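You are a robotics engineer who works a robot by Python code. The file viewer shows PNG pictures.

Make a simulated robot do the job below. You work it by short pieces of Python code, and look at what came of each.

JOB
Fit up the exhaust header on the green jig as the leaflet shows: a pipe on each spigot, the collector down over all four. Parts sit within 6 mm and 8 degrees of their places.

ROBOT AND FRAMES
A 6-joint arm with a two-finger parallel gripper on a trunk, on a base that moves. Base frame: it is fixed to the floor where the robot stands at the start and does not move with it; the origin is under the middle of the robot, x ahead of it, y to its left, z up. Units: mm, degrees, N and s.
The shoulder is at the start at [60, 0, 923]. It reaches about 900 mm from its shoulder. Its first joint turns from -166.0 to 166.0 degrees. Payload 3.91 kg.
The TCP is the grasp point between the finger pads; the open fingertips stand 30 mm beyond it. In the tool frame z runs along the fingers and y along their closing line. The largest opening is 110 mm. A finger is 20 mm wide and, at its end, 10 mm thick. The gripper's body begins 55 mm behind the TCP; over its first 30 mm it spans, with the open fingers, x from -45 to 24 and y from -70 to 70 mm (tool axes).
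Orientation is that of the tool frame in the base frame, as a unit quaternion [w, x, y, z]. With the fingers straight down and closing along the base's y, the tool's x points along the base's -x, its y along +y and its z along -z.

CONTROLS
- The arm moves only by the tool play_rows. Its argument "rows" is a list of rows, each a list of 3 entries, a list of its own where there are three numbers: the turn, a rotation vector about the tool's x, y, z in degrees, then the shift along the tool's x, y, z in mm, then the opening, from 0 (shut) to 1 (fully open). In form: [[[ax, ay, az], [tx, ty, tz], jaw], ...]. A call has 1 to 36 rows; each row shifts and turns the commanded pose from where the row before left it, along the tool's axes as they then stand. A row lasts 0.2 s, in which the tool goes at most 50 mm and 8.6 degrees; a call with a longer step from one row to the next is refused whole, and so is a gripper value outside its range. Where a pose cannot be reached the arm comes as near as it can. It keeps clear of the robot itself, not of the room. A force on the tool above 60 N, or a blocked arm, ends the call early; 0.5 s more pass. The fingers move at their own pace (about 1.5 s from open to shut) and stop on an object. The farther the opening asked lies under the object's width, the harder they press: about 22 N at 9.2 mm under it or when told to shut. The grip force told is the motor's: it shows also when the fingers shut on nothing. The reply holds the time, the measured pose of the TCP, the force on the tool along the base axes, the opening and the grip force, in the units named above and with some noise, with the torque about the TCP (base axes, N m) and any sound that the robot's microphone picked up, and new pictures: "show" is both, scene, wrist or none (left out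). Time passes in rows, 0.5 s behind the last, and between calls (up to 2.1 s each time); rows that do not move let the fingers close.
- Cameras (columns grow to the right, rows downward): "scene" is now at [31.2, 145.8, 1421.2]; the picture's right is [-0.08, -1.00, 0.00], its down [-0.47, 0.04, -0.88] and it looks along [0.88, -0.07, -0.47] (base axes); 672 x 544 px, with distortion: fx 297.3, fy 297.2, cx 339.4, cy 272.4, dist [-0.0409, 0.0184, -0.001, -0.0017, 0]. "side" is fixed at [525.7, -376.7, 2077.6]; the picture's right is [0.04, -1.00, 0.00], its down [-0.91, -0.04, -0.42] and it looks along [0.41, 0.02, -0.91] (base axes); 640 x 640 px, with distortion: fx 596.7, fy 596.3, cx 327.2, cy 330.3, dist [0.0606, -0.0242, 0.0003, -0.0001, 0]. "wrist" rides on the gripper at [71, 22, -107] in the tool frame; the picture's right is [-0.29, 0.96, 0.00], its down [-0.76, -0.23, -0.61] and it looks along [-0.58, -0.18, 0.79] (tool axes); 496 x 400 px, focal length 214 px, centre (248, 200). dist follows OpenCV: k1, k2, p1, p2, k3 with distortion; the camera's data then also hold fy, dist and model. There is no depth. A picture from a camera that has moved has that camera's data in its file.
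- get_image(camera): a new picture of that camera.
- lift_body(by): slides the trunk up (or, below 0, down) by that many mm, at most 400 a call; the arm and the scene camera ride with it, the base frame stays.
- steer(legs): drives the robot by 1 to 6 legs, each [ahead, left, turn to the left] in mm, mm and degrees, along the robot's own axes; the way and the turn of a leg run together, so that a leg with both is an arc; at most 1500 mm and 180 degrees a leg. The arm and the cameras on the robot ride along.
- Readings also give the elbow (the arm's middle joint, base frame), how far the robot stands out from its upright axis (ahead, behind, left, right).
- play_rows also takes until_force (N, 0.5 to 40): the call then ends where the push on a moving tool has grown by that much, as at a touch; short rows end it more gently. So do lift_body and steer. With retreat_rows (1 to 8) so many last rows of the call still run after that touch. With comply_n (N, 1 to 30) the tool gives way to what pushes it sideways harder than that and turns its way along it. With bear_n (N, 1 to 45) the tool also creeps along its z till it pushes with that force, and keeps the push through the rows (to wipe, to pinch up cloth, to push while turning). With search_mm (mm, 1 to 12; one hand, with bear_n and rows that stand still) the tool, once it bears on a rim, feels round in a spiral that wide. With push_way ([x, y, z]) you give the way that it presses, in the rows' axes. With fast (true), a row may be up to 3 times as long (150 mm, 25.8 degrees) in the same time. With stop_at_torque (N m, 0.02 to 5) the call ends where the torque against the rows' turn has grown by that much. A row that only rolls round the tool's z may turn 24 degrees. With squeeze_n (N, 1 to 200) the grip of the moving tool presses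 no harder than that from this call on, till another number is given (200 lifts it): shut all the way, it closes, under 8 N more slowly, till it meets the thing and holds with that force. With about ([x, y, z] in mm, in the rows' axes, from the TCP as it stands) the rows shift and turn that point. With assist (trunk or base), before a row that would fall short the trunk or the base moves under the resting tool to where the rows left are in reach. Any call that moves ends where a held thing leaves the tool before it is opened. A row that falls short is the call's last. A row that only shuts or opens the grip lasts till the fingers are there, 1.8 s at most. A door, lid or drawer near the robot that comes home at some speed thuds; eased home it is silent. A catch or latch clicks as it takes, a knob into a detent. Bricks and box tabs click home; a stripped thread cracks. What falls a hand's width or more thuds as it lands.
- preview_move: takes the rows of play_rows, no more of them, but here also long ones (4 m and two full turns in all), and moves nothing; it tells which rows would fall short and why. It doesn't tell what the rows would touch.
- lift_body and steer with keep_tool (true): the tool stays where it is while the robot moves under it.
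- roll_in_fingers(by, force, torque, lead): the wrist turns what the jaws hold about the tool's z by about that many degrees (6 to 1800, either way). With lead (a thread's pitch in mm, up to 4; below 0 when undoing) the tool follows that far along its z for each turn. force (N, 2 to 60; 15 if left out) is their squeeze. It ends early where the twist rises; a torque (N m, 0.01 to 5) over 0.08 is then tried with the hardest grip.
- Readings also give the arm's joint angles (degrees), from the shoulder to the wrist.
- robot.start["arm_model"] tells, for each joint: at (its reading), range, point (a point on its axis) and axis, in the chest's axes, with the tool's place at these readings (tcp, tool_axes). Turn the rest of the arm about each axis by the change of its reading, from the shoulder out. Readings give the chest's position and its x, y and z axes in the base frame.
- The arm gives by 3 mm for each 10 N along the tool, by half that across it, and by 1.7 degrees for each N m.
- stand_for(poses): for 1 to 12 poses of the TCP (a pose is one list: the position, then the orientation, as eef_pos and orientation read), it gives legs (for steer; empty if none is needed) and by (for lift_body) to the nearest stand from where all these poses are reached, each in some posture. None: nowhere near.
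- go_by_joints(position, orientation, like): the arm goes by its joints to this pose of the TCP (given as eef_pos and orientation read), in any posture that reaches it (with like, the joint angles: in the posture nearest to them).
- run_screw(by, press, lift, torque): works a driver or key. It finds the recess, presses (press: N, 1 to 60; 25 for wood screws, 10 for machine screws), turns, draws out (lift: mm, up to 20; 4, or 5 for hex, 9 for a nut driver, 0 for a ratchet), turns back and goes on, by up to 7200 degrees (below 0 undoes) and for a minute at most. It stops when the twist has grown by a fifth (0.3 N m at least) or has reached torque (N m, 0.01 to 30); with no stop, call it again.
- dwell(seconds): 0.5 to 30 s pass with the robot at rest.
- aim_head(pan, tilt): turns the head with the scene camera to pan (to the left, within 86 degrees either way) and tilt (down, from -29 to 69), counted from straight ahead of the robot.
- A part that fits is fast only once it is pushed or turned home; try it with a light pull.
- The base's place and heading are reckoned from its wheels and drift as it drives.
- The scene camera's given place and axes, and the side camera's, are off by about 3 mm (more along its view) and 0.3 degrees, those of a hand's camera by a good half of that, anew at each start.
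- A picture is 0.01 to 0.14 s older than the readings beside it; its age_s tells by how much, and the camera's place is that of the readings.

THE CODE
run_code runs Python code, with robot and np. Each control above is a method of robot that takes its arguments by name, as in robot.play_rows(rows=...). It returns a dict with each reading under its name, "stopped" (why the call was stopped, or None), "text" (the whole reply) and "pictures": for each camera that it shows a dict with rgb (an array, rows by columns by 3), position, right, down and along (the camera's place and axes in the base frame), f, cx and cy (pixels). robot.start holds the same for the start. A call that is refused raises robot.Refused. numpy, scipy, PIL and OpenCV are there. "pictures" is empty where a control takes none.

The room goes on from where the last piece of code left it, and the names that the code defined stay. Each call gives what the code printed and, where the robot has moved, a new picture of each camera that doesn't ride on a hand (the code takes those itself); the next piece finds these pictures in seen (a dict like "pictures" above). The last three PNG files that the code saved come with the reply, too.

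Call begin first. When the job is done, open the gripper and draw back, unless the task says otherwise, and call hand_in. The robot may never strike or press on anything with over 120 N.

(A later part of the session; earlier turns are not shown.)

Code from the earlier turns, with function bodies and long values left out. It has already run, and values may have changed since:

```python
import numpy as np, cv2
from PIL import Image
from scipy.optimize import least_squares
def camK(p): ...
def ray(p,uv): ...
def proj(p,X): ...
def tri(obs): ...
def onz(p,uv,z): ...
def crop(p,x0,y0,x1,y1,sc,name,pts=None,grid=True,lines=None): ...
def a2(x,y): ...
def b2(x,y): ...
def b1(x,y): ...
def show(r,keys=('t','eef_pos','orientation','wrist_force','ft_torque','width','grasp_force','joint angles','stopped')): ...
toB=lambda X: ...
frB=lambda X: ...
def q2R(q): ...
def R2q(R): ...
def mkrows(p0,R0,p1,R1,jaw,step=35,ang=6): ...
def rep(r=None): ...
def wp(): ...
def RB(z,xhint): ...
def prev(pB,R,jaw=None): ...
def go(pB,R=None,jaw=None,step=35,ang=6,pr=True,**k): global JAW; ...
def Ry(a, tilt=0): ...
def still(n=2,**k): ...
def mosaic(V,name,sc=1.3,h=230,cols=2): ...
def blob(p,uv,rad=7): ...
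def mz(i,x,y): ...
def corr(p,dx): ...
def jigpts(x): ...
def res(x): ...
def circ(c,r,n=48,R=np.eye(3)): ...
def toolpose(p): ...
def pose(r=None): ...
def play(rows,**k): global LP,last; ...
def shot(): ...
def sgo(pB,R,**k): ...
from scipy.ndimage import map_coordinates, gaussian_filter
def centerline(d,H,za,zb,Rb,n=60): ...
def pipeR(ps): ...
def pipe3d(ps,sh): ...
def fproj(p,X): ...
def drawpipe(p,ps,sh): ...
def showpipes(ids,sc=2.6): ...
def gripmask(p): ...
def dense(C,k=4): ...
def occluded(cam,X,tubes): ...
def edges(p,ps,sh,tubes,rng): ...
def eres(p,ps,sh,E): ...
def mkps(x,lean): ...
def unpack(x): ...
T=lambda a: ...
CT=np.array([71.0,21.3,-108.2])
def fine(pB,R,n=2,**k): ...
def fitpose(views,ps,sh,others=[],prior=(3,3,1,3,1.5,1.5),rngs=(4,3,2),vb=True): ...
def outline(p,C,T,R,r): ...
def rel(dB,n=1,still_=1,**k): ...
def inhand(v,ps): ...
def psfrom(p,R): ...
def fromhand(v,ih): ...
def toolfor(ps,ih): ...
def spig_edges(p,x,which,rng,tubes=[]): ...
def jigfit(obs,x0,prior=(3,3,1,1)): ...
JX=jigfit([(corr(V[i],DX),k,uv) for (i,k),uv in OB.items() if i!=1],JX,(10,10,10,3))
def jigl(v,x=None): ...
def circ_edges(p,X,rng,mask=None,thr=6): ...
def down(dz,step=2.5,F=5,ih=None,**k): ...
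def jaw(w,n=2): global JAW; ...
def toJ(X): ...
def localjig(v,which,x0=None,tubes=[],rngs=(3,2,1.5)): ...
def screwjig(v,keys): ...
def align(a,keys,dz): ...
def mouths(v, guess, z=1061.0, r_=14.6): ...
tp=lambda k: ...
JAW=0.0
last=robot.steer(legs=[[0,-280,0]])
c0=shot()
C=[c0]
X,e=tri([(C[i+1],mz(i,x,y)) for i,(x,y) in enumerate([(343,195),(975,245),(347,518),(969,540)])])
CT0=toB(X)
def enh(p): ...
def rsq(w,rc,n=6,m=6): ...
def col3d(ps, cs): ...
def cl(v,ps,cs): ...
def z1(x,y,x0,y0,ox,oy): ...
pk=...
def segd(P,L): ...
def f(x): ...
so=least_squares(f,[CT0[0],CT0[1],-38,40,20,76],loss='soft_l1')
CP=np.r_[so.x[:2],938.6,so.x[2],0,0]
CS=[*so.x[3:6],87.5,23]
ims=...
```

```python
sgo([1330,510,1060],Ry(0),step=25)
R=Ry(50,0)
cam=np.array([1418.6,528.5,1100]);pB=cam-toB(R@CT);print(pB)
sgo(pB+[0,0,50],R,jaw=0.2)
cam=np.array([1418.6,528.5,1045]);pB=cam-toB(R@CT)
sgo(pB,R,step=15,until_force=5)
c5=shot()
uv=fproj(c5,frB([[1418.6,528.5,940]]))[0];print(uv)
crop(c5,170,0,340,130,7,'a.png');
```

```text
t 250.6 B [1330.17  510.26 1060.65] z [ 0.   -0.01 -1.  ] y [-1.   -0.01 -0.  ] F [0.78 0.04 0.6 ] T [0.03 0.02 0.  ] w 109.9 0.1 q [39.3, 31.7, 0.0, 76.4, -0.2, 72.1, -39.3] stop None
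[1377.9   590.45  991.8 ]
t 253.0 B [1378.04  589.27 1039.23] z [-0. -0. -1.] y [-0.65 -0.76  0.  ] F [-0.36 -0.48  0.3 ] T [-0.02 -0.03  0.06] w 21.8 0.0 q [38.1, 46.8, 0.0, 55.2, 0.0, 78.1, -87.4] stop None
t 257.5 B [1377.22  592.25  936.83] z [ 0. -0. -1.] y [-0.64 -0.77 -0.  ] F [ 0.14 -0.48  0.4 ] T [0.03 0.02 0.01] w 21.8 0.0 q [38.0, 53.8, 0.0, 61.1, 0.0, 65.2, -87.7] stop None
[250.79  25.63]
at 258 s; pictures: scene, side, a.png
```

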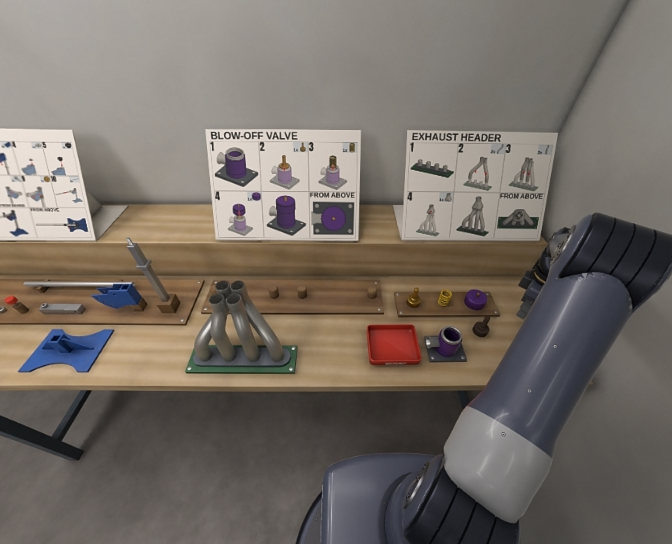

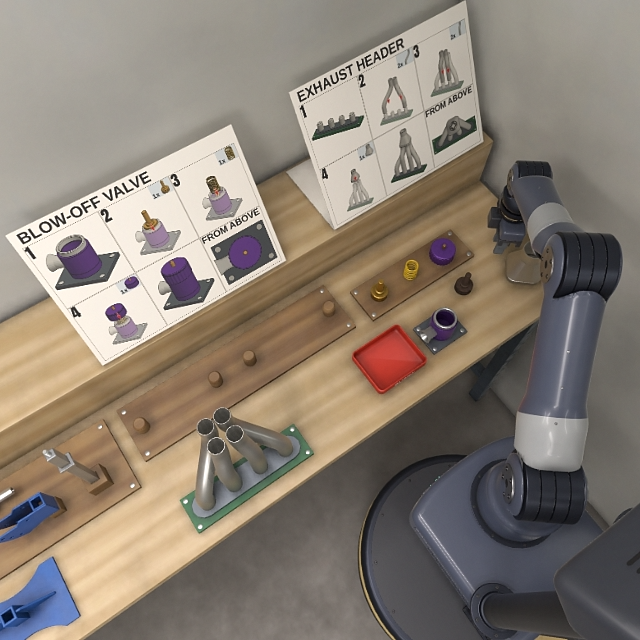

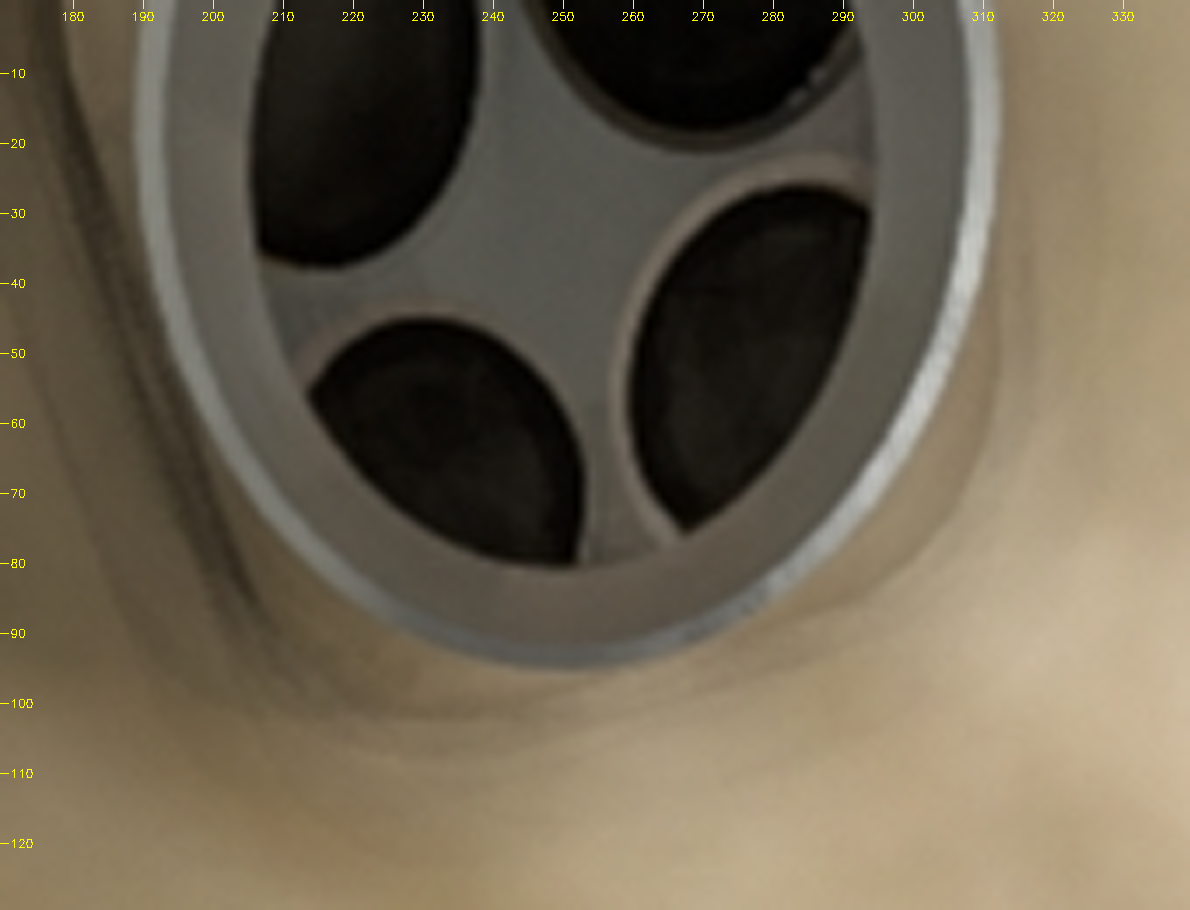

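```python
sgo(toB(pose()[0])+[-20,-10,120],pose()[1],step=25)
def rectz(p,c,yaw,z,half=45,sc=7,gain=2.0):
    a=np.radians(yaw);eu=np.array([np.cos(a),np.sin(a),0]);ev=np.array([-np.sin(a),np.cos(a),0])
    uu,vv=np.meshgrid(np.arange(-half,half,1/sc),np.arange(half,-half,-1/sc))
    X=frB(np.array([c[0],c[1],z])+uu[...,None]*eu+vv[...,None]*ev).reshape(-1,3)
    m=fproj(p,X).reshape(*uu.shape,2).astype(np.float32)
    o=cv2.remap(p['rgb'],m[...,0],m[...,1],cv2.INTER_CUBIC);o=(255*np.clip((o/255.)**0.7*gain*0.7,0,1)).astype(np.uint8)
    return o
out=[]
for z in (860,875):
    row=[]
    for p_ in (c5,C[1]):
        o=rectz(p_,CP,CP[3],z)
        for sx in(-1,1):
            for sy in(-1,1): cv2.circle(o,(int((45+sx*17.3)*7),int((45+sy*17.3)*7)),int(14.5*7),(255,0,0),1)
        row.append(o)
    out.append(np.hstack(row))
Image.fromarray(np.vstack(out)).save('a.png')
```

```text
t 259.8 B [1358.67  580.13 1058.07] z [ 0.  0. -1.] y [-0.64 -0.77 -0.  ] F [0.14 0.52 0.3 ] T [-0.01  0.05  0.01] w 21.8 0.1 q [37.1, 42.6, 0.0, 59.1, 0.0, 78.3, -86.9] stop None
at 260 s; pictures: scene, side, a.png
```

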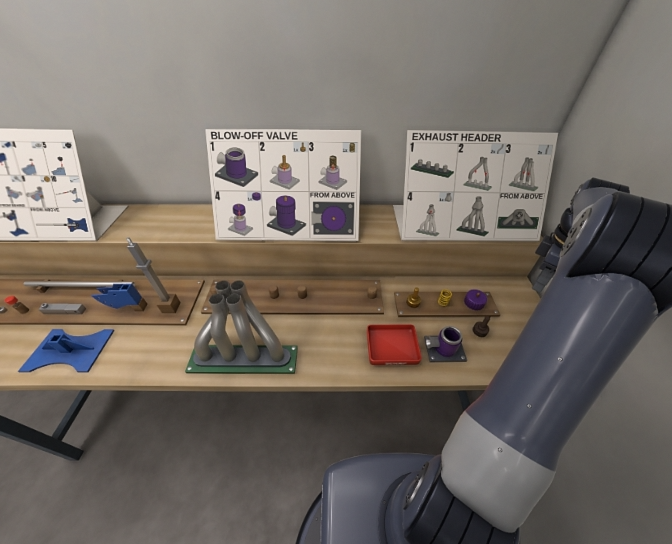

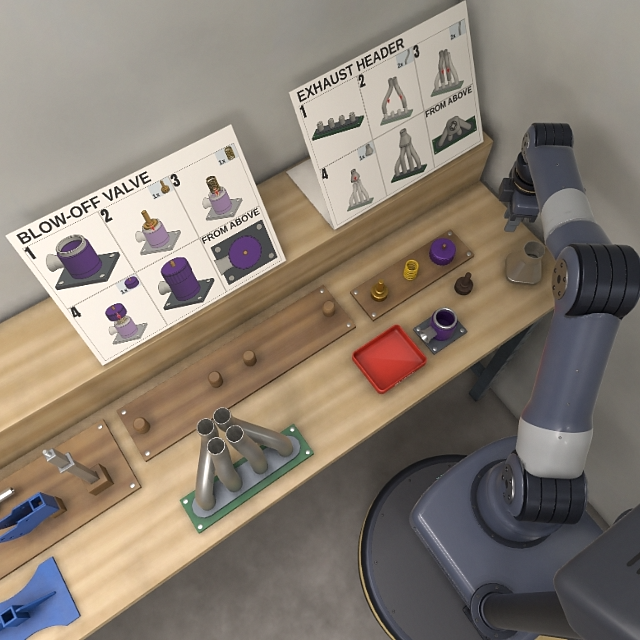

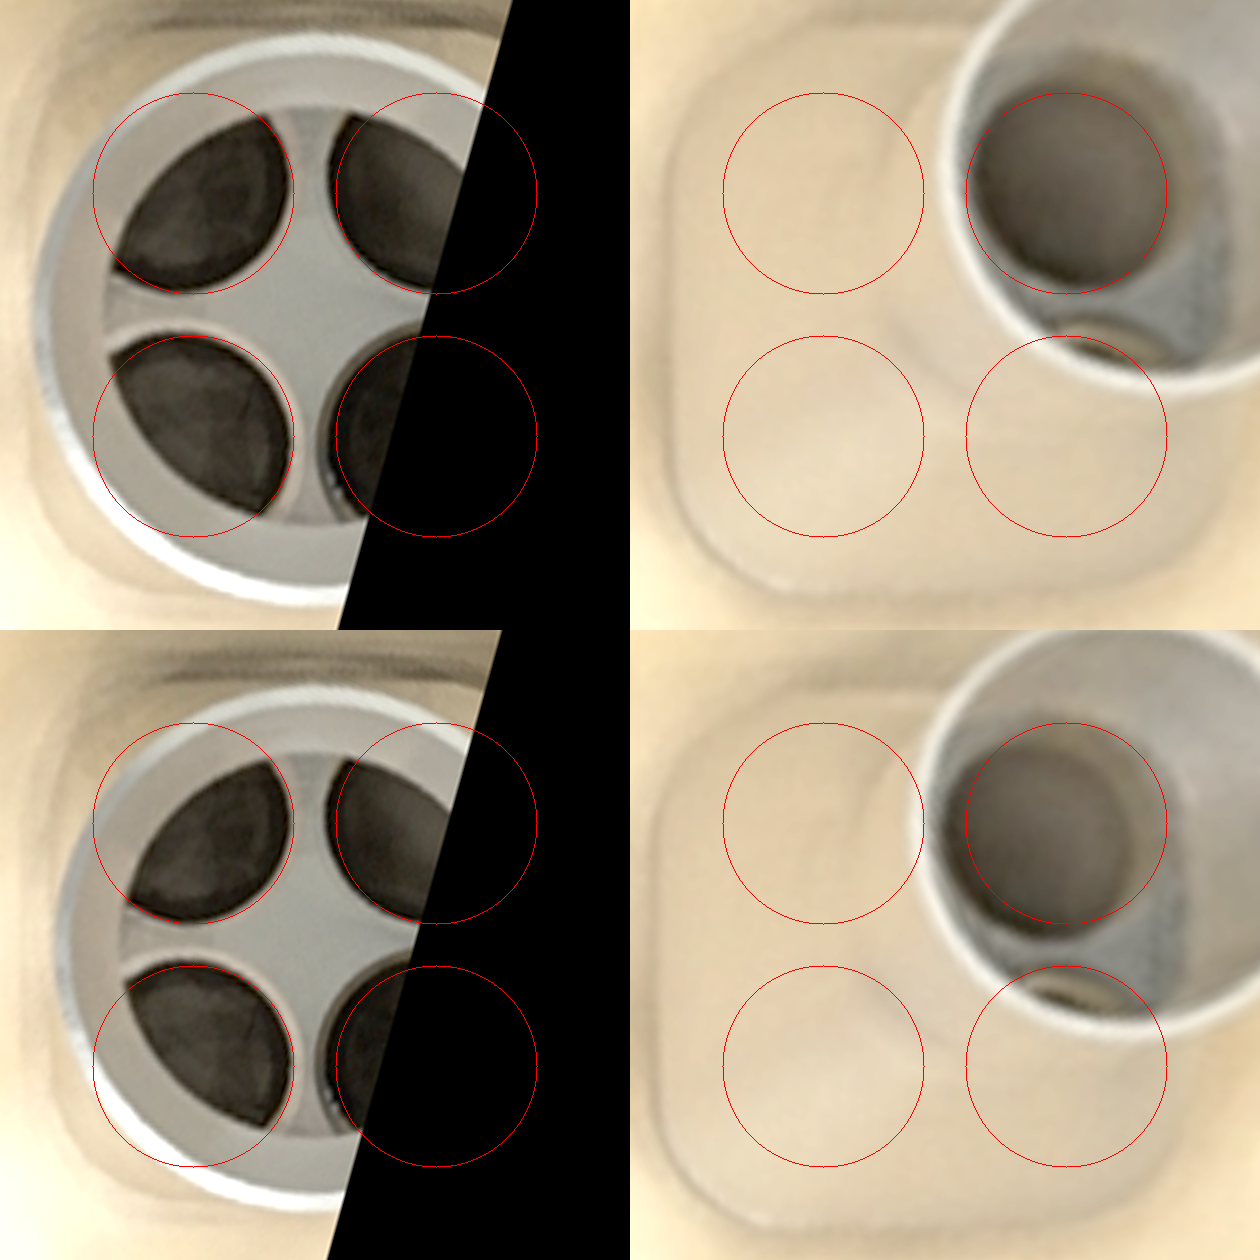

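```python
sgo([1250,520,1160],Ry(0),jaw=1.0)
sgo([800,500,1180],Ry(-20))
sgo([635,525,1125],Ry(-20),step=25)
q=shot()
crop(q,100,0,400,230,4.2,'a.png',lines=jigl(q));
```

```text
t 262.0 B [1248.47  520.25 1159.26] z [ 0.    0.01 -1.  ] y [-1. -0. -0.] F [ 0.04 -0.28 -0.4 ] T [ 0.02 -0.   -0.01] w 109.4 0.0 q [30.4, 21.2, 0.0, 73.5, 0.0, 84.7, -30.3] stop None
t 265.6 B [ 801.46  500.89 1181.78] z [ 0.  0. -1.] y [-0.94  0.34  0.  ] F [-0.48  0.36  0.2 ] T [ 0.01  0.01 -0.01] w 109.4 0.1 q [-31.9, 19.1, 0.0, 72.6, 0.0, 88.1, 52.2] stop None
t 268.4 B [ 635.17  524.46 1125.56] z [-0. -0. -1.] y [-0.94  0.34  0.  ] F [-0.22  0.54 -0.4 ] T [ 0.04 -0.02  0.03] w 109.4 0.1 q [-45.5, 40.5, 0.0, 50.7, 0.0, 88.7, 65.7] stop None
at 270 s; pictures: scene, side, a.png
```

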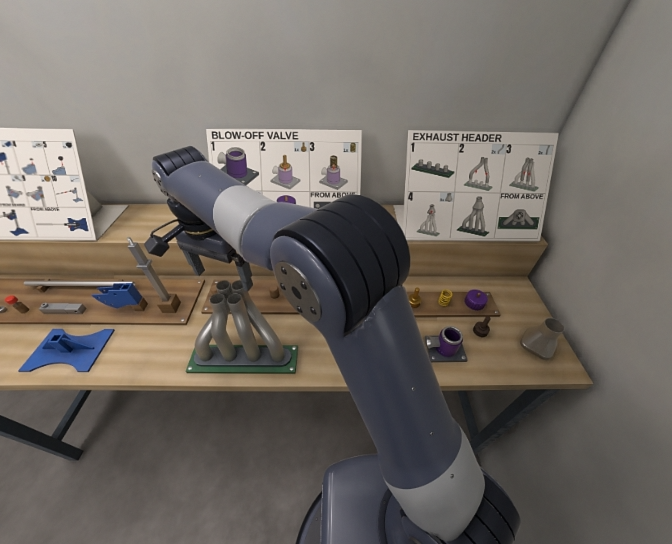

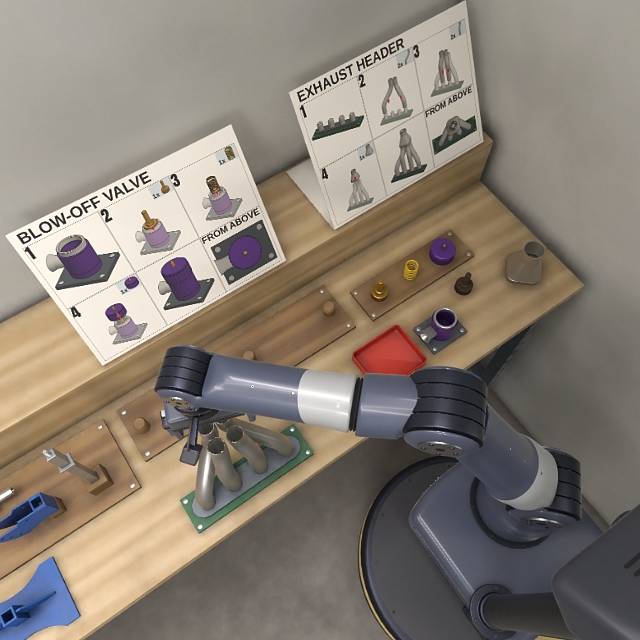

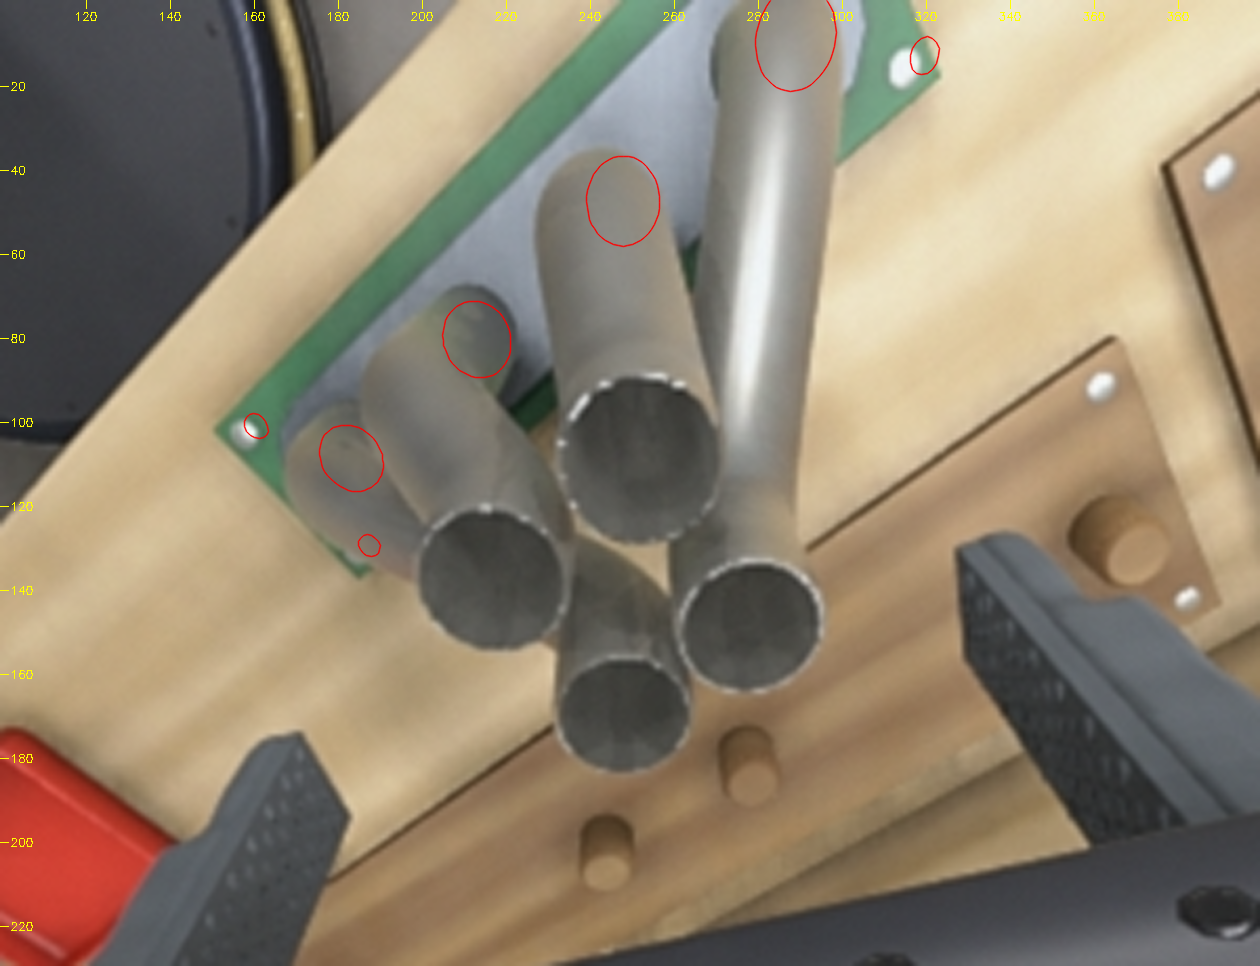

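```python
JX0=JX.copy()
obs=[(q,'BL',blob(q,(314.5,15.7),7)[0]),(q,'FR',blob(q,(157.8,102.3),6)[0])]
JX=jigfit(obs,JX0,(10,10,0.3,1));_,jf=jigpts(JX)
gs={1:jf(-16.7,68.6),4:jf(16.5,69),2:jf(-18.4,29),3:jf(18.2,29)}
Q=[q];XJ=[JX.copy()]
for pB,a in [([634,510,1125],-30),([634,510,1125],10),([640,510,1125],55)]:
    sgo(pB,Ry(a),step=15);Q.append(shot());XJ.append(screwjig(Q[-1],['FL','BL','FR']))
JX=np.mean(XJ,0);_,jf=jigpts(JX);print(JX)
for q,xj in zip(Q,XJ):
    q['M']=mouths(q,gs);print('  centre',toB(np.mean(list(q['M'].values()),0)),'rel. to local jig',toB(np.mean(list(q['M'].values()),0))[:2]-xj[:2])
for k in gs:
    X,e=tri([(q,fproj(q,q['M'][k][None])[0]) for q in Q]);print(k,toJ(X),np.round(e,1))
```

```text
jig [635.49 474.85 858.41   0.71] [ 0.2 -0.  -0.3  0.2]
t 270.4 B [ 634.59  508.72 1124.73] z [-0. -0. -1.] y [-0.87  0.5   0.  ] F [ 0.74 -0.68 -0.2 ] T [0.05 0.03 0.02] w 109.4 0.1 q [-46.6, 38.6, 0.0, 53.9, 0.3, 87.2, 76.8] stop None
jig [636.37 473.46 858.34   0.78] [ 0.3 -0.  -0.5  0.2]
t 272.9 B [ 632.73  510.75 1124.92] z [ 0.  0. -1.] y [-0.98 -0.17 -0.  ] F [0.12 0.16 0.4 ] T [ 0.03 -0.01 -0.02] w 109.4 0.0 q [-46.8, 39.1, 0.0, 53.3, -0.1, 87.5, 37.1] stop None
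jig [636.21 476.57 858.33   0.73] [ 0.1 -0.1  0.2  0.2 -0.3  0. ]
t 275.4 B [ 639.15  510.32 1125.04] z [ 0. -0. -1.] y [-0.57 -0.82  0.  ] F [-0.34 -0.62 -0.2 ] T [-0.03 -0.02  0.  ] w 109.4 0.1 q [-46.2, 38.3, 0.0, 54.4, 0.1, 87.5, -8.8] stop None
jig [636.2  476.28 858.41   0.71] [ 0. -0.]
[636.07 475.29 858.38   0.73 127.14  29.39]
1 [ -16.44   68.49 1061.  ] 32
4 [  16.54   68.46 1061.  ] 32
2 [ -18.68   29.29 1061.  ] 31
3 [  18.12   29.48 1061.  ] 32
  centre [ 635.32  524.21 1061.  ] rel. to local jig [-0.16 49.37]
1 [ -16.12   67.15 1061.  ] 31
4 [  16.46   67.21 1061.  ] 32
2 [ -18.07   27.54 1061.  ] 31
3 [  18.43   27.79 1061.  ] 32
  centre [ 635.63  522.71 1061.  ] rel. to local jig [-0.74 49.25]
1 [ -15.92   69.81 1061.  ] 32
4 [  17.12   70.42 1061.  ] 31
2 [ -17.48   29.98 1061.  ] 31
3 [  18.99   30.31 1061.  ] 32
  centre [ 636.1   525.42 1061.  ] rel. to local jig [-0.11 48.86]
1 [ -16.48   70.17 1061.  ] 32
4 [  16.69   70.06 1061.  ] 32
2 [ -18.18   30.44 1061.  ] 32
3 [  19.05   30.58 1061.  ] 30
  centre [ 635.69  525.6  1061.  ] rel. to local jig [-0.5  49.32]
1 [ -16.15   68.42 1061.89] [0.6 1.7 0.8 1.2]
4 [  16.65   68.61 1061.76] [0.6 1.7 1.2 1.1]
2 [ -18.04   29.24 1061.21] [0.9 2.2 1.1 1.3]
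3 [  18.8    29.67 1060.52] [0.6 2.  1.  1.3]
at 276 s; pictures: scene, side
```

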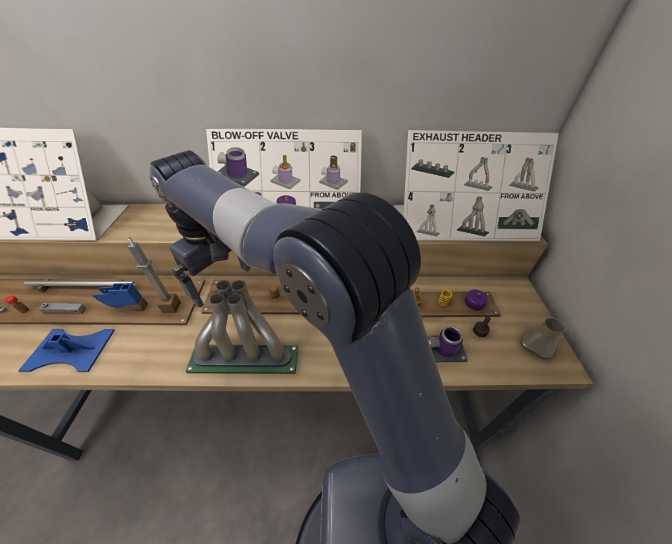

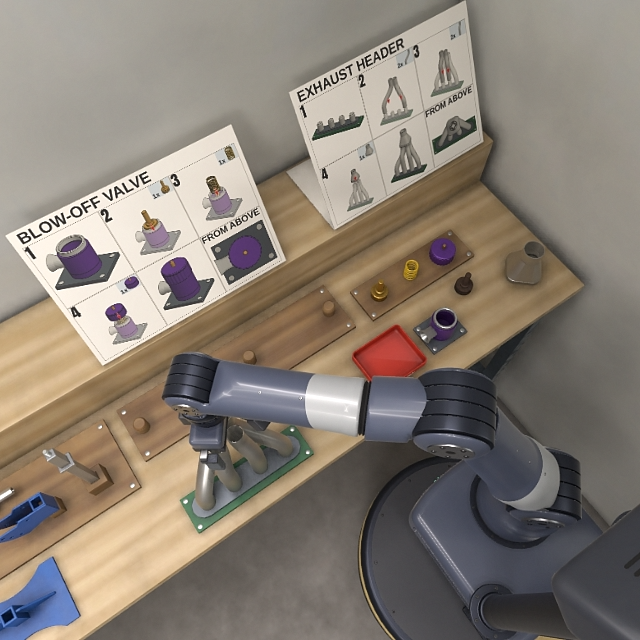

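```python
CC=np.array([635.7,524.5,1061.3])
sgo([800,500,1180],Ry(0))
sgo([1300,520,1120],Ry(-60),jaw=0.68)
sgo([1418.6,528.5,1040],Ry(-70),step=25)
sgo([1418.6,528.5,990],Ry(-70),step=15)
n1=shot()
M=mouths(n1,{0:frB(CP[:3])},z=940,r_=21.0);ctop=toB(M[0]);print(ctop)
CP[2]=940;CS=[40.1,21.6,77.4,89,22.5]
crop(n1,170,50,340,220,6.5,'a.png',lines=cl(n1,np.r_[ctop,CP[3:]],CS));
```

```text
t 278.3 B [ 799.26  496.75 1178.88] z [-0.  0. -1.] y [-1.  0.  0.] F [-0.65 -1.02 -0.4 ] T [ 0.02 -0.    0.01] w 109.4 0.1 q [-32.4, 18.6, 0.0, 73.4, 0.1, 87.7, 32.8] stop None
t 282.4 B [1299.38  521.5  1119.61] z [-0.01 -0.   -1.  ] y [-0.5   0.87 -0.  ] F [-0.12  0.84  0.6 ] T [ 0.    0.04 -0.01] w 74.5 0.2 q [35.8, 27.4, 0.0, 72.0, 0.1, 80.9, 24.5] stop None
t 284.0 B [1422.42  530.76 1041.67] z [ 0.    0.01 -1.  ] y [-0.35  0.94  0.  ] F [0.28 0.04 1.  ] T [ 0.   -0.03  0.02] w 74.5 0.1 q [45.6, 43.7, 0.0, 60.2, 0.0, 75.7, 24.4] stop None
t 285.3 B [1417.55  526.99  988.62] z [ 0. -0. -1.] y [-0.34  0.94 -0.  ] F [ 0.4  0.2 -0.1] T [ 0.02 -0.01 -0.01] w 74.5 0.1 q [45.4, 46.5, 0.0, 64.8, -0.1, 68.8, 25.0] stop None
0 [783.25  42.82 940.  ] 32
[1418.7   528.15  940.  ]
at 286 s; pictures: scene, side, a.png
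```

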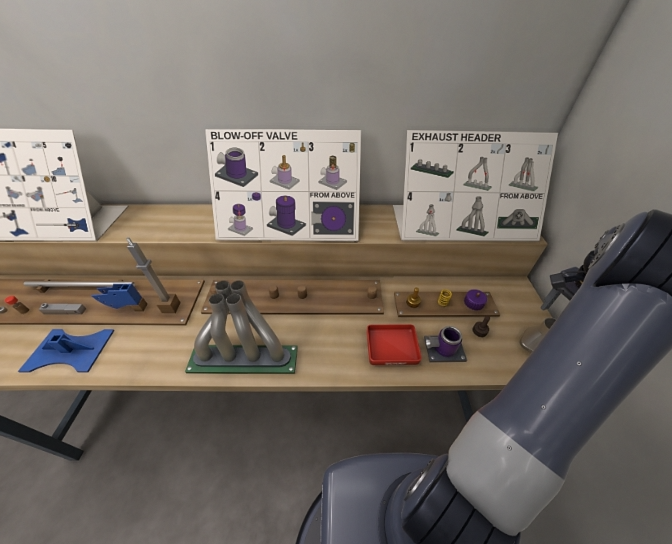

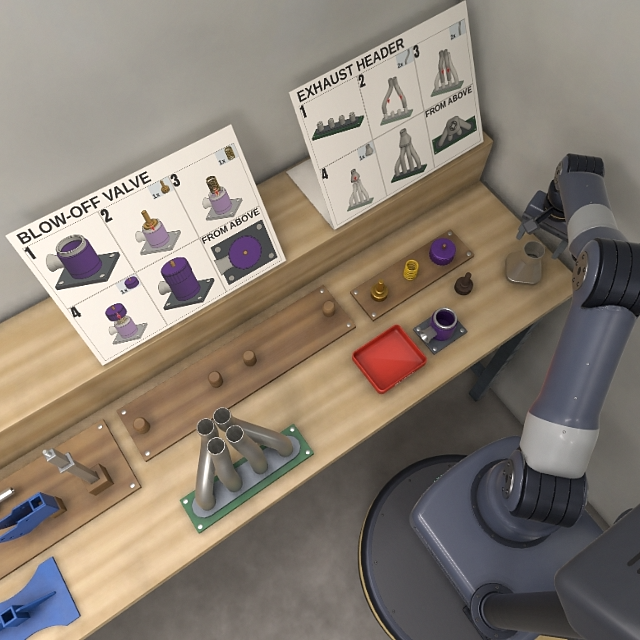

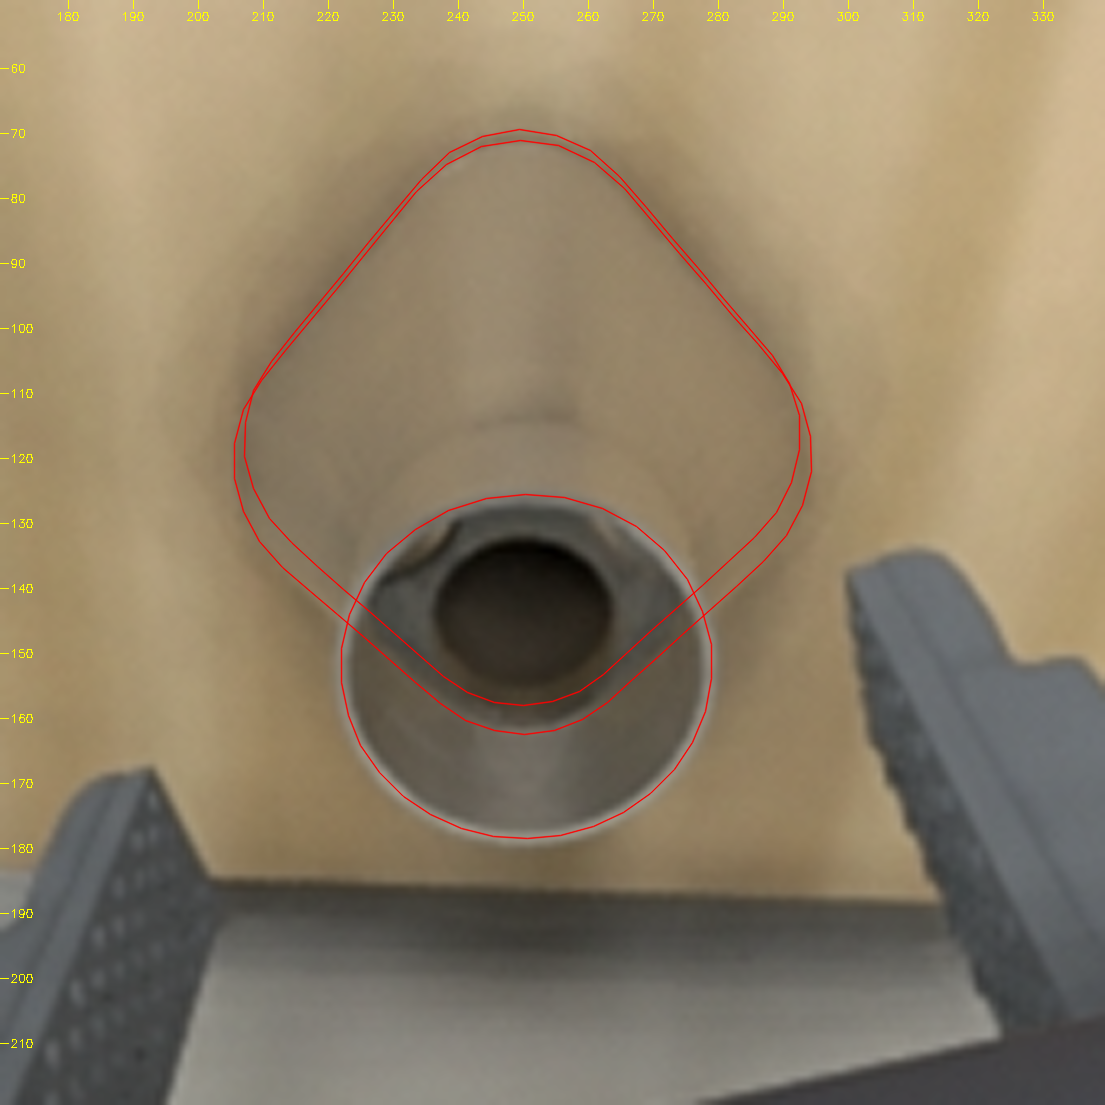

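```python
for dz in (15,20,25,30): print(dz,fproj(n1,circ(frB(ctop-[0,0,dz]),23))[:,1].min())
go(np.r_[ctop[:2],950],Ry(-70),step=8,until_force=5)
assert not last['stopped']
n2=shot();M=mouths(n2,{0:frB(ctop)},z=940,r_=21.5);tt=n2['R'].T@(M[0]-n2['tcp']);print('top in tool',tt)
d=np.array([tt[0],tt[1],0])
if np.linalg.norm(d)>0.8: play([[[0,0,0],d.tolist(),JAW],[[0,0,0],[0,0,0],JAW]])
JAW=0.0
still(1);still(3);rep()
n3=shot();M=mouths(n3,{0:frB(ctop)},z=940,r_=21.5);print('top in tool',n3['R'].T@(M[0]-n3['tcp']))
IHC=inhand(n3,np.r_[toB(M[0]),CP[3:]])
rel([0,0,15],n=3,still_=3,until_force=12);rep()
rel([0,0,60],n=4,still_=3);rep()
n4=shot()
Image.fromarray(np.hstack([crop(v,185,50,315,230,5,None,lines=cl(v,fromhand(v,IHC),CS)) for v in (n3,n4)])).save('a.png')
```

```text
15 118.53813935914233
20 116.60559021749893
25 114.76053521482271
30 112.99716407001026
t 287.9 B [1416.81  528.67  950.38] z [-0. -0. -1.] y [-0.34  0.94 -0.  ] F [ 0.36 -0.02 -0.7 ] T [0.01 0.   0.  ] w 74.5 0.1 q [45.3, 49.6, 0.0, 66.5, -0.1, 63.9, 25.1] stop None
0 [782.76  43.3  940.  ] 32
top in tool [-1.02 -0.92  9.87]
t 291.2 B [1416.33  527.91  951.55] z [-0. -0. -1.] y [-0.34  0.94 -0.  ] F [-0.17  1.26  0.9 ] T [ 0.12 -0.09  0.06] w 45.9 22.0 q [45.4, 49.7, 0.0, 66.4, -0.1, 64.0, 25.0] stop None
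0 [782.55  41.75 940.  ] 19
top in tool [-1.4  -1.45 11.53]
t 293.1 B [1416.62  529.    965.64] z [-0.   -0.01 -1.  ] y [-0.34  0.94 -0.  ] F [ 0.63  1.16 -2.4 ] T [ 0.01 -0.01  0.  ] w 45.9 22.0 q [45.3, 48.6, 0.0, 65.6, -0.1, 66.0, 25.1] stop None
t 294.6 B [1417.55  528.15 1024.61] z [ 0. -0. -1.] y [-0.34  0.94 -0.  ] F [-0.16  0.12 -2.8 ] T [-0.   -0.05 -0.01] w 45.9 22.3 q [45.4, 44.4, 0.0, 61.9, -0.1, 73.8, 25.0] stop None
at 295 s; pictures: scene, side, a.png
```

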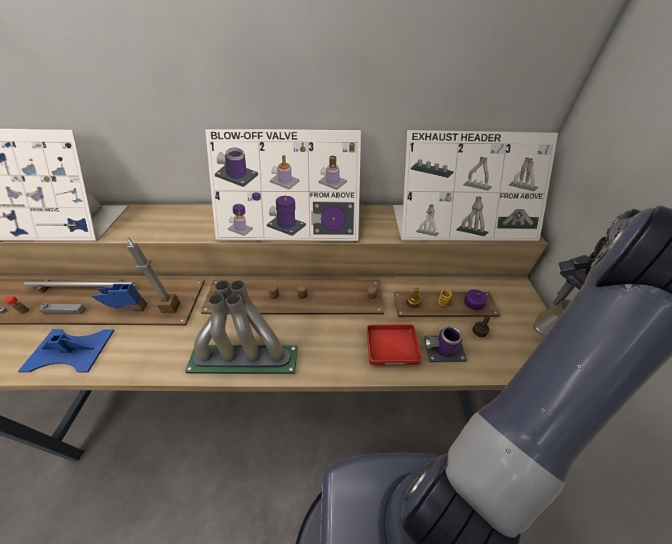

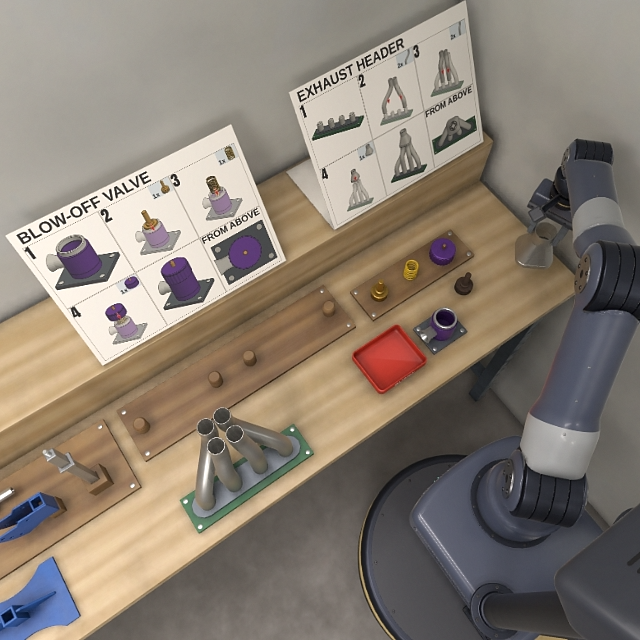

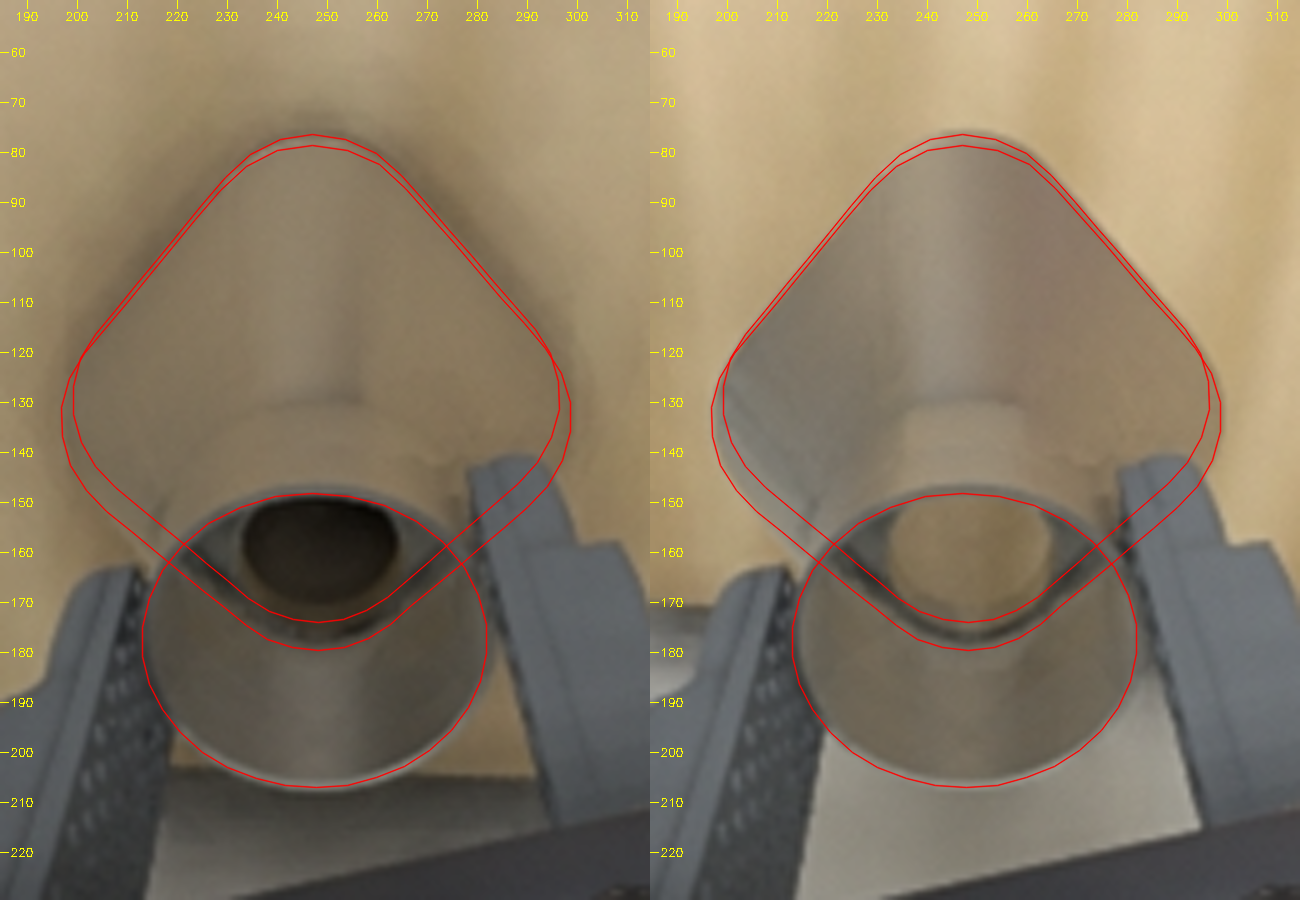

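```python
sgo([1340,500,1120],pose()[1],step=20)
sgo([1200,330,1200],Ry(-50),step=25,ang=4)
n5=shot()
sgo([1050,500,1210],Ry(-28),step=25,ang=4)
n6=shot()
def edges_curve(p,X,rng,ok=None,thr=6):
    if 'g' not in p: p['g']=np.stack([gaussian_filter(p['rgb'][...,c].astype(float),0.6) for c in range(3)],-1);p['m']=gripmask(p)
    uv=fproj(p,X);tg=np.roll(uv,-1,0)-np.roll(uv,1,0);tg/=np.linalg.norm(tg,axis=1)[:,None];nn=np.c_[-tg[:,1],tg[:,0]];out=[]
    for i,(u,v) in enumerate(uv):
        if (ok is not None and not ok[i]) or not(3<u<490 and 3<v<395) or p['m'][int(v),int(u)]: continue
        s_=np.arange(-rng,rng+.01,0.25);pts=uv[i]+s_[:,None]*nn[i]
        pr=np.stack([map_coordinates(p['g'][...,c],[pts[:,1],pts[:,0]],order=1) for c in range(3)],-1)
        g=np.gradient(gaussian_filter(pr,(1,0)),axis=0)*4;gm=np.sqrt((g**2).sum(1)+4*(g[:,0]-g[:,2])**2);k=np.argmax(gm)
        if 0<k<len(s_)-1 and gm[k]>thr: out.append((i,pts[k],nn[i]))
    return out
Image.fromarray(np.hstack([crop(v,185,50,315,230,5,None,lines=cl(v,fromhand(v,IHC),CS)) for v in (n5,n6)])).save('a.png')
Image.fromarray(np.hstack([crop(v,185,50,315,230,5,None) for v in (n5,n6)])).save('b.png')
```

```text
t 297.0 B [1342.38  499.47 1121.19] z [ 0. -0. -1.] y [-0.34  0.94 -0.  ] F [-0.35  1.02 -3.7 ] T [-0.01 -0.03 -0.03] w 45.9 22.4 q [41.4, 28.4, 0.0, 70.4, -0.1, 81.3, 29.0] stop None
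t 300.1 B [1198.74  329.76 1200.16] z [-0.    0.01 -1.  ] y [-0.64  0.77  0.01] F [-0.84  0.38 -3.3 ] T [-0.    0.01 -0.02] w 45.9 22.0 q [42.5, -8.5, 0.0, 97.2, 0.3, 91.0, 7.9] stop None
t 303.2 B [1048.5   498.66 1208.09] z [-0.  0. -1.] y [-0.88  0.47  0.  ] F [-0.24  0.68 -2.5 ] T [-0.04  0.    0.01] w 45.9 22.2 q [3.5, 8.1, 0.0, 80.8, 0.1, 91.1, 24.7] stop None
at 304 s; pictures: scene, side, a.png, b.png
```

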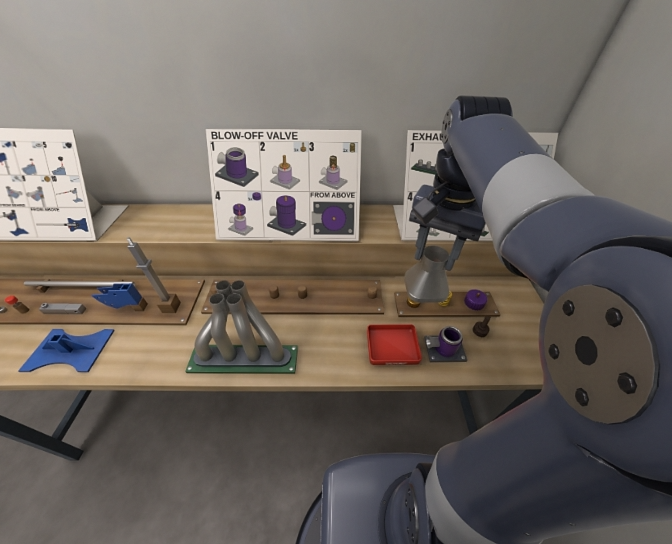

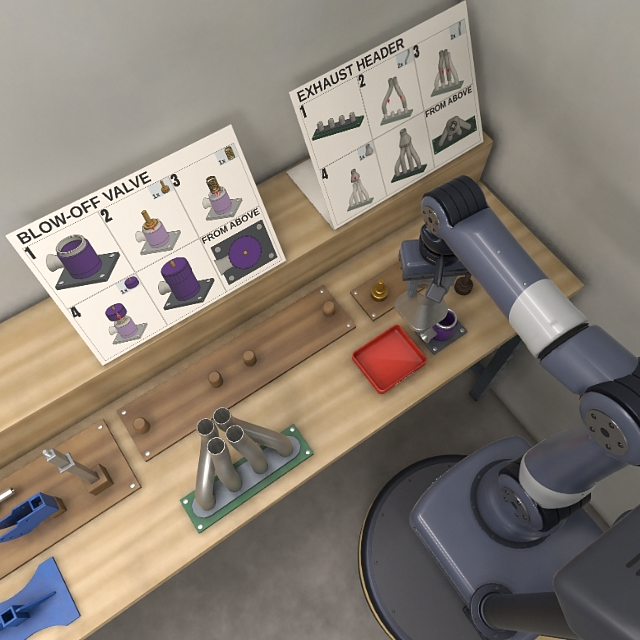

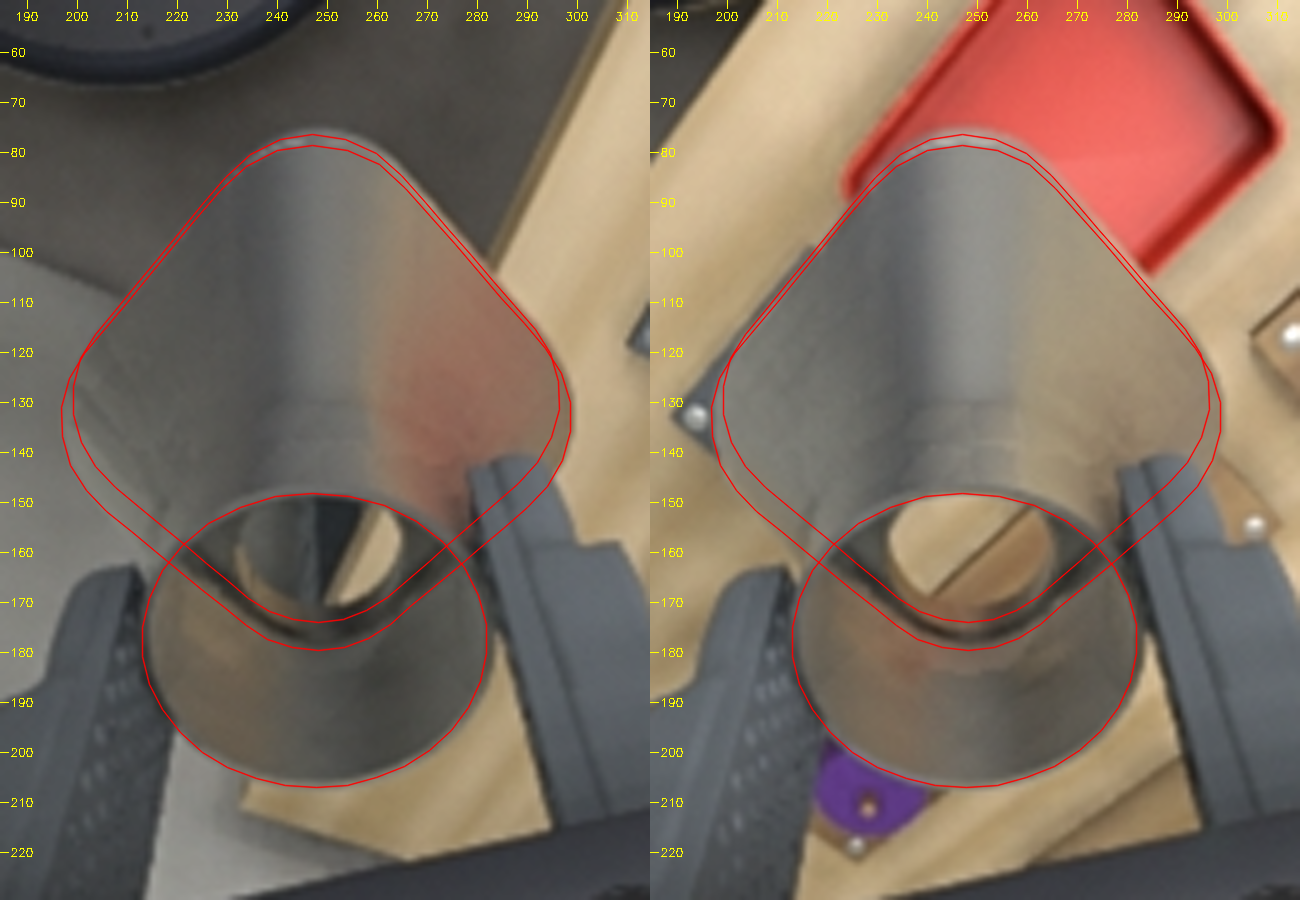

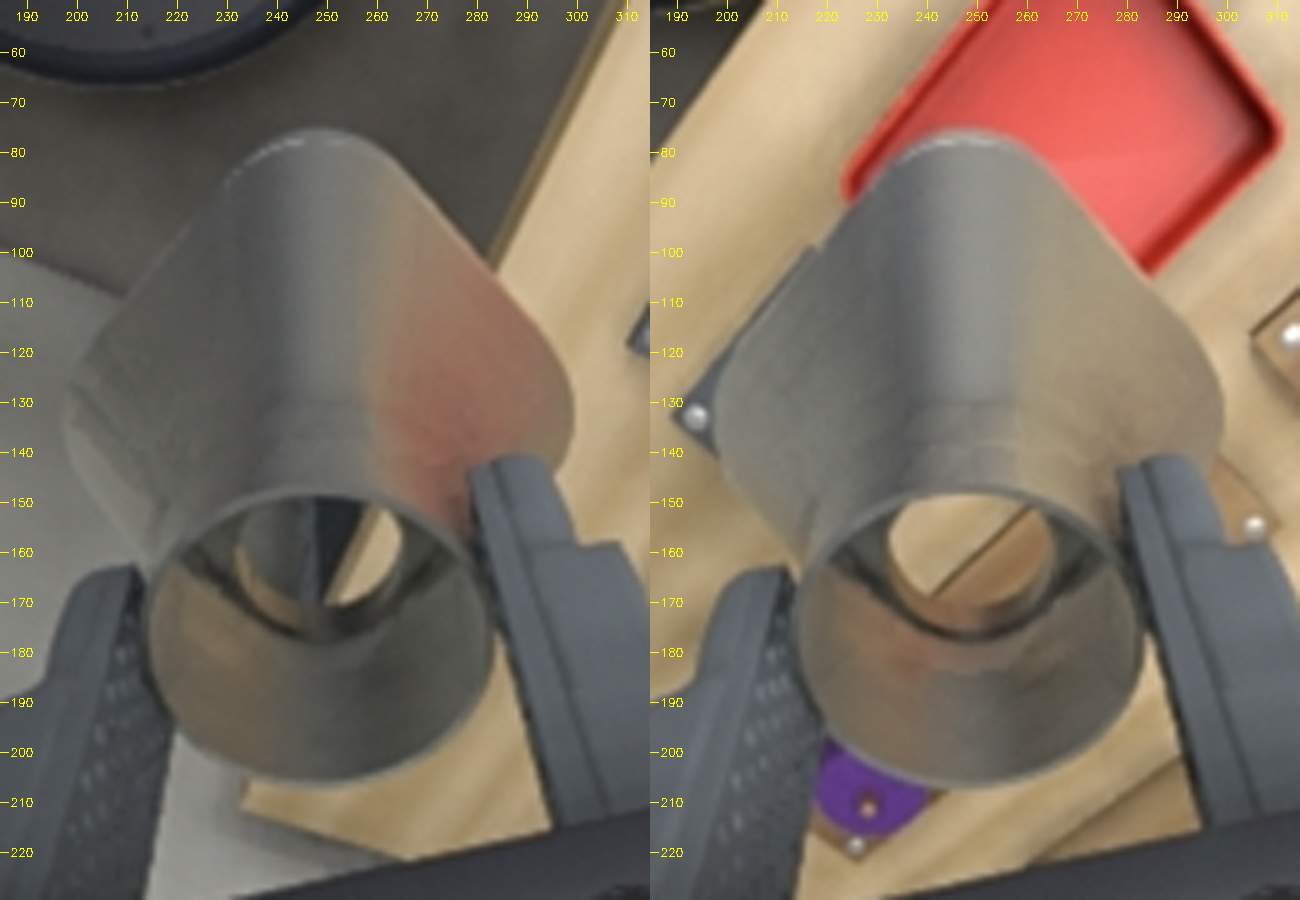

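```python
IHC=(np.array([-0.6,-0.7,10.5]),IHC[1]);print(IHC[1])
# the neck is clamped along the fingers: keep only the measured heading
yawt=np.degrees(np.arctan2(IHC[1][1,0],IHC[1][0,0]));print(yawt)
pB,R=toolfor(np.r_[CC[:2],CC[2]+89+60,JX[3],0,0],IHC);sgo(pB,R,step=25,ang=4)
pB,R=toolfor(np.r_[CC[:2],CC[2]+89+20,JX[3],0,0],IHC);sgo(pB,R,step=10)
GS={k:np.mean([q['M'][k] for q in Q],0) for k in gs}
def colalign():
    v=shot();g=fromhand(v,IHC);xj=screwjig(v,['FL','BL','FR'])
    c=xj[:2]+[-0.4,49.2];bot=toB(frB(g[:3])-89*pipeR(g)[:,2]);print('cluster',c,'collector bottom',bot,'yaw,lean',g[3:])
    return v,g,xj,np.r_[c-bot[:2],0]
v,g,xj,d=colalign()
crop(v,130,0,400,230,4.6,'a.png',lines=jigl(v,xj)+[fproj(v,circ(c+frB(np.r_[xj[:2]-JX[:2],0]),15.8)) for c in GS.values()]);
```

```text
[[-0.48 -0.88  0.  ]
 [-0.88  0.48 -0.  ]
 [ 0.   -0.   -1.  ]]
-118.80966054103652
t 308.2 B [ 635.93  524.55 1222.2 ] z [ 0. -0. -1.] y [-0.88  0.47 -0.  ] F [-0.6  0.7 -3.2] T [-0.03 -0.01  0.02] w 45.9 21.8 q [-45.4, 40.9, 0.0, 33.7, 0.0, 105.5, 73.6] stop None
t 309.5 B [ 635.37  522.68 1180.26] z [ 0.01 -0.   -1.  ] y [-0.88  0.47 -0.01] F [-0.04  0.28 -2.8 ] T [0.01 0.02 0.  ] w 45.9 22.3 q [-45.6, 40.0, 0.0, 42.3, 0.0, 97.9, 73.8] stop None
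jig [635.78 474.18 858.33   0.76] [ 0.2 -0.  -0.3  0.2]
cluster [635.38 523.38] collector bottom [ 636.52  523.01 1081.06] yaw,lean [ 0.93  0.03 -0.22]
at 310 s; pictures: scene, side, a.png
```

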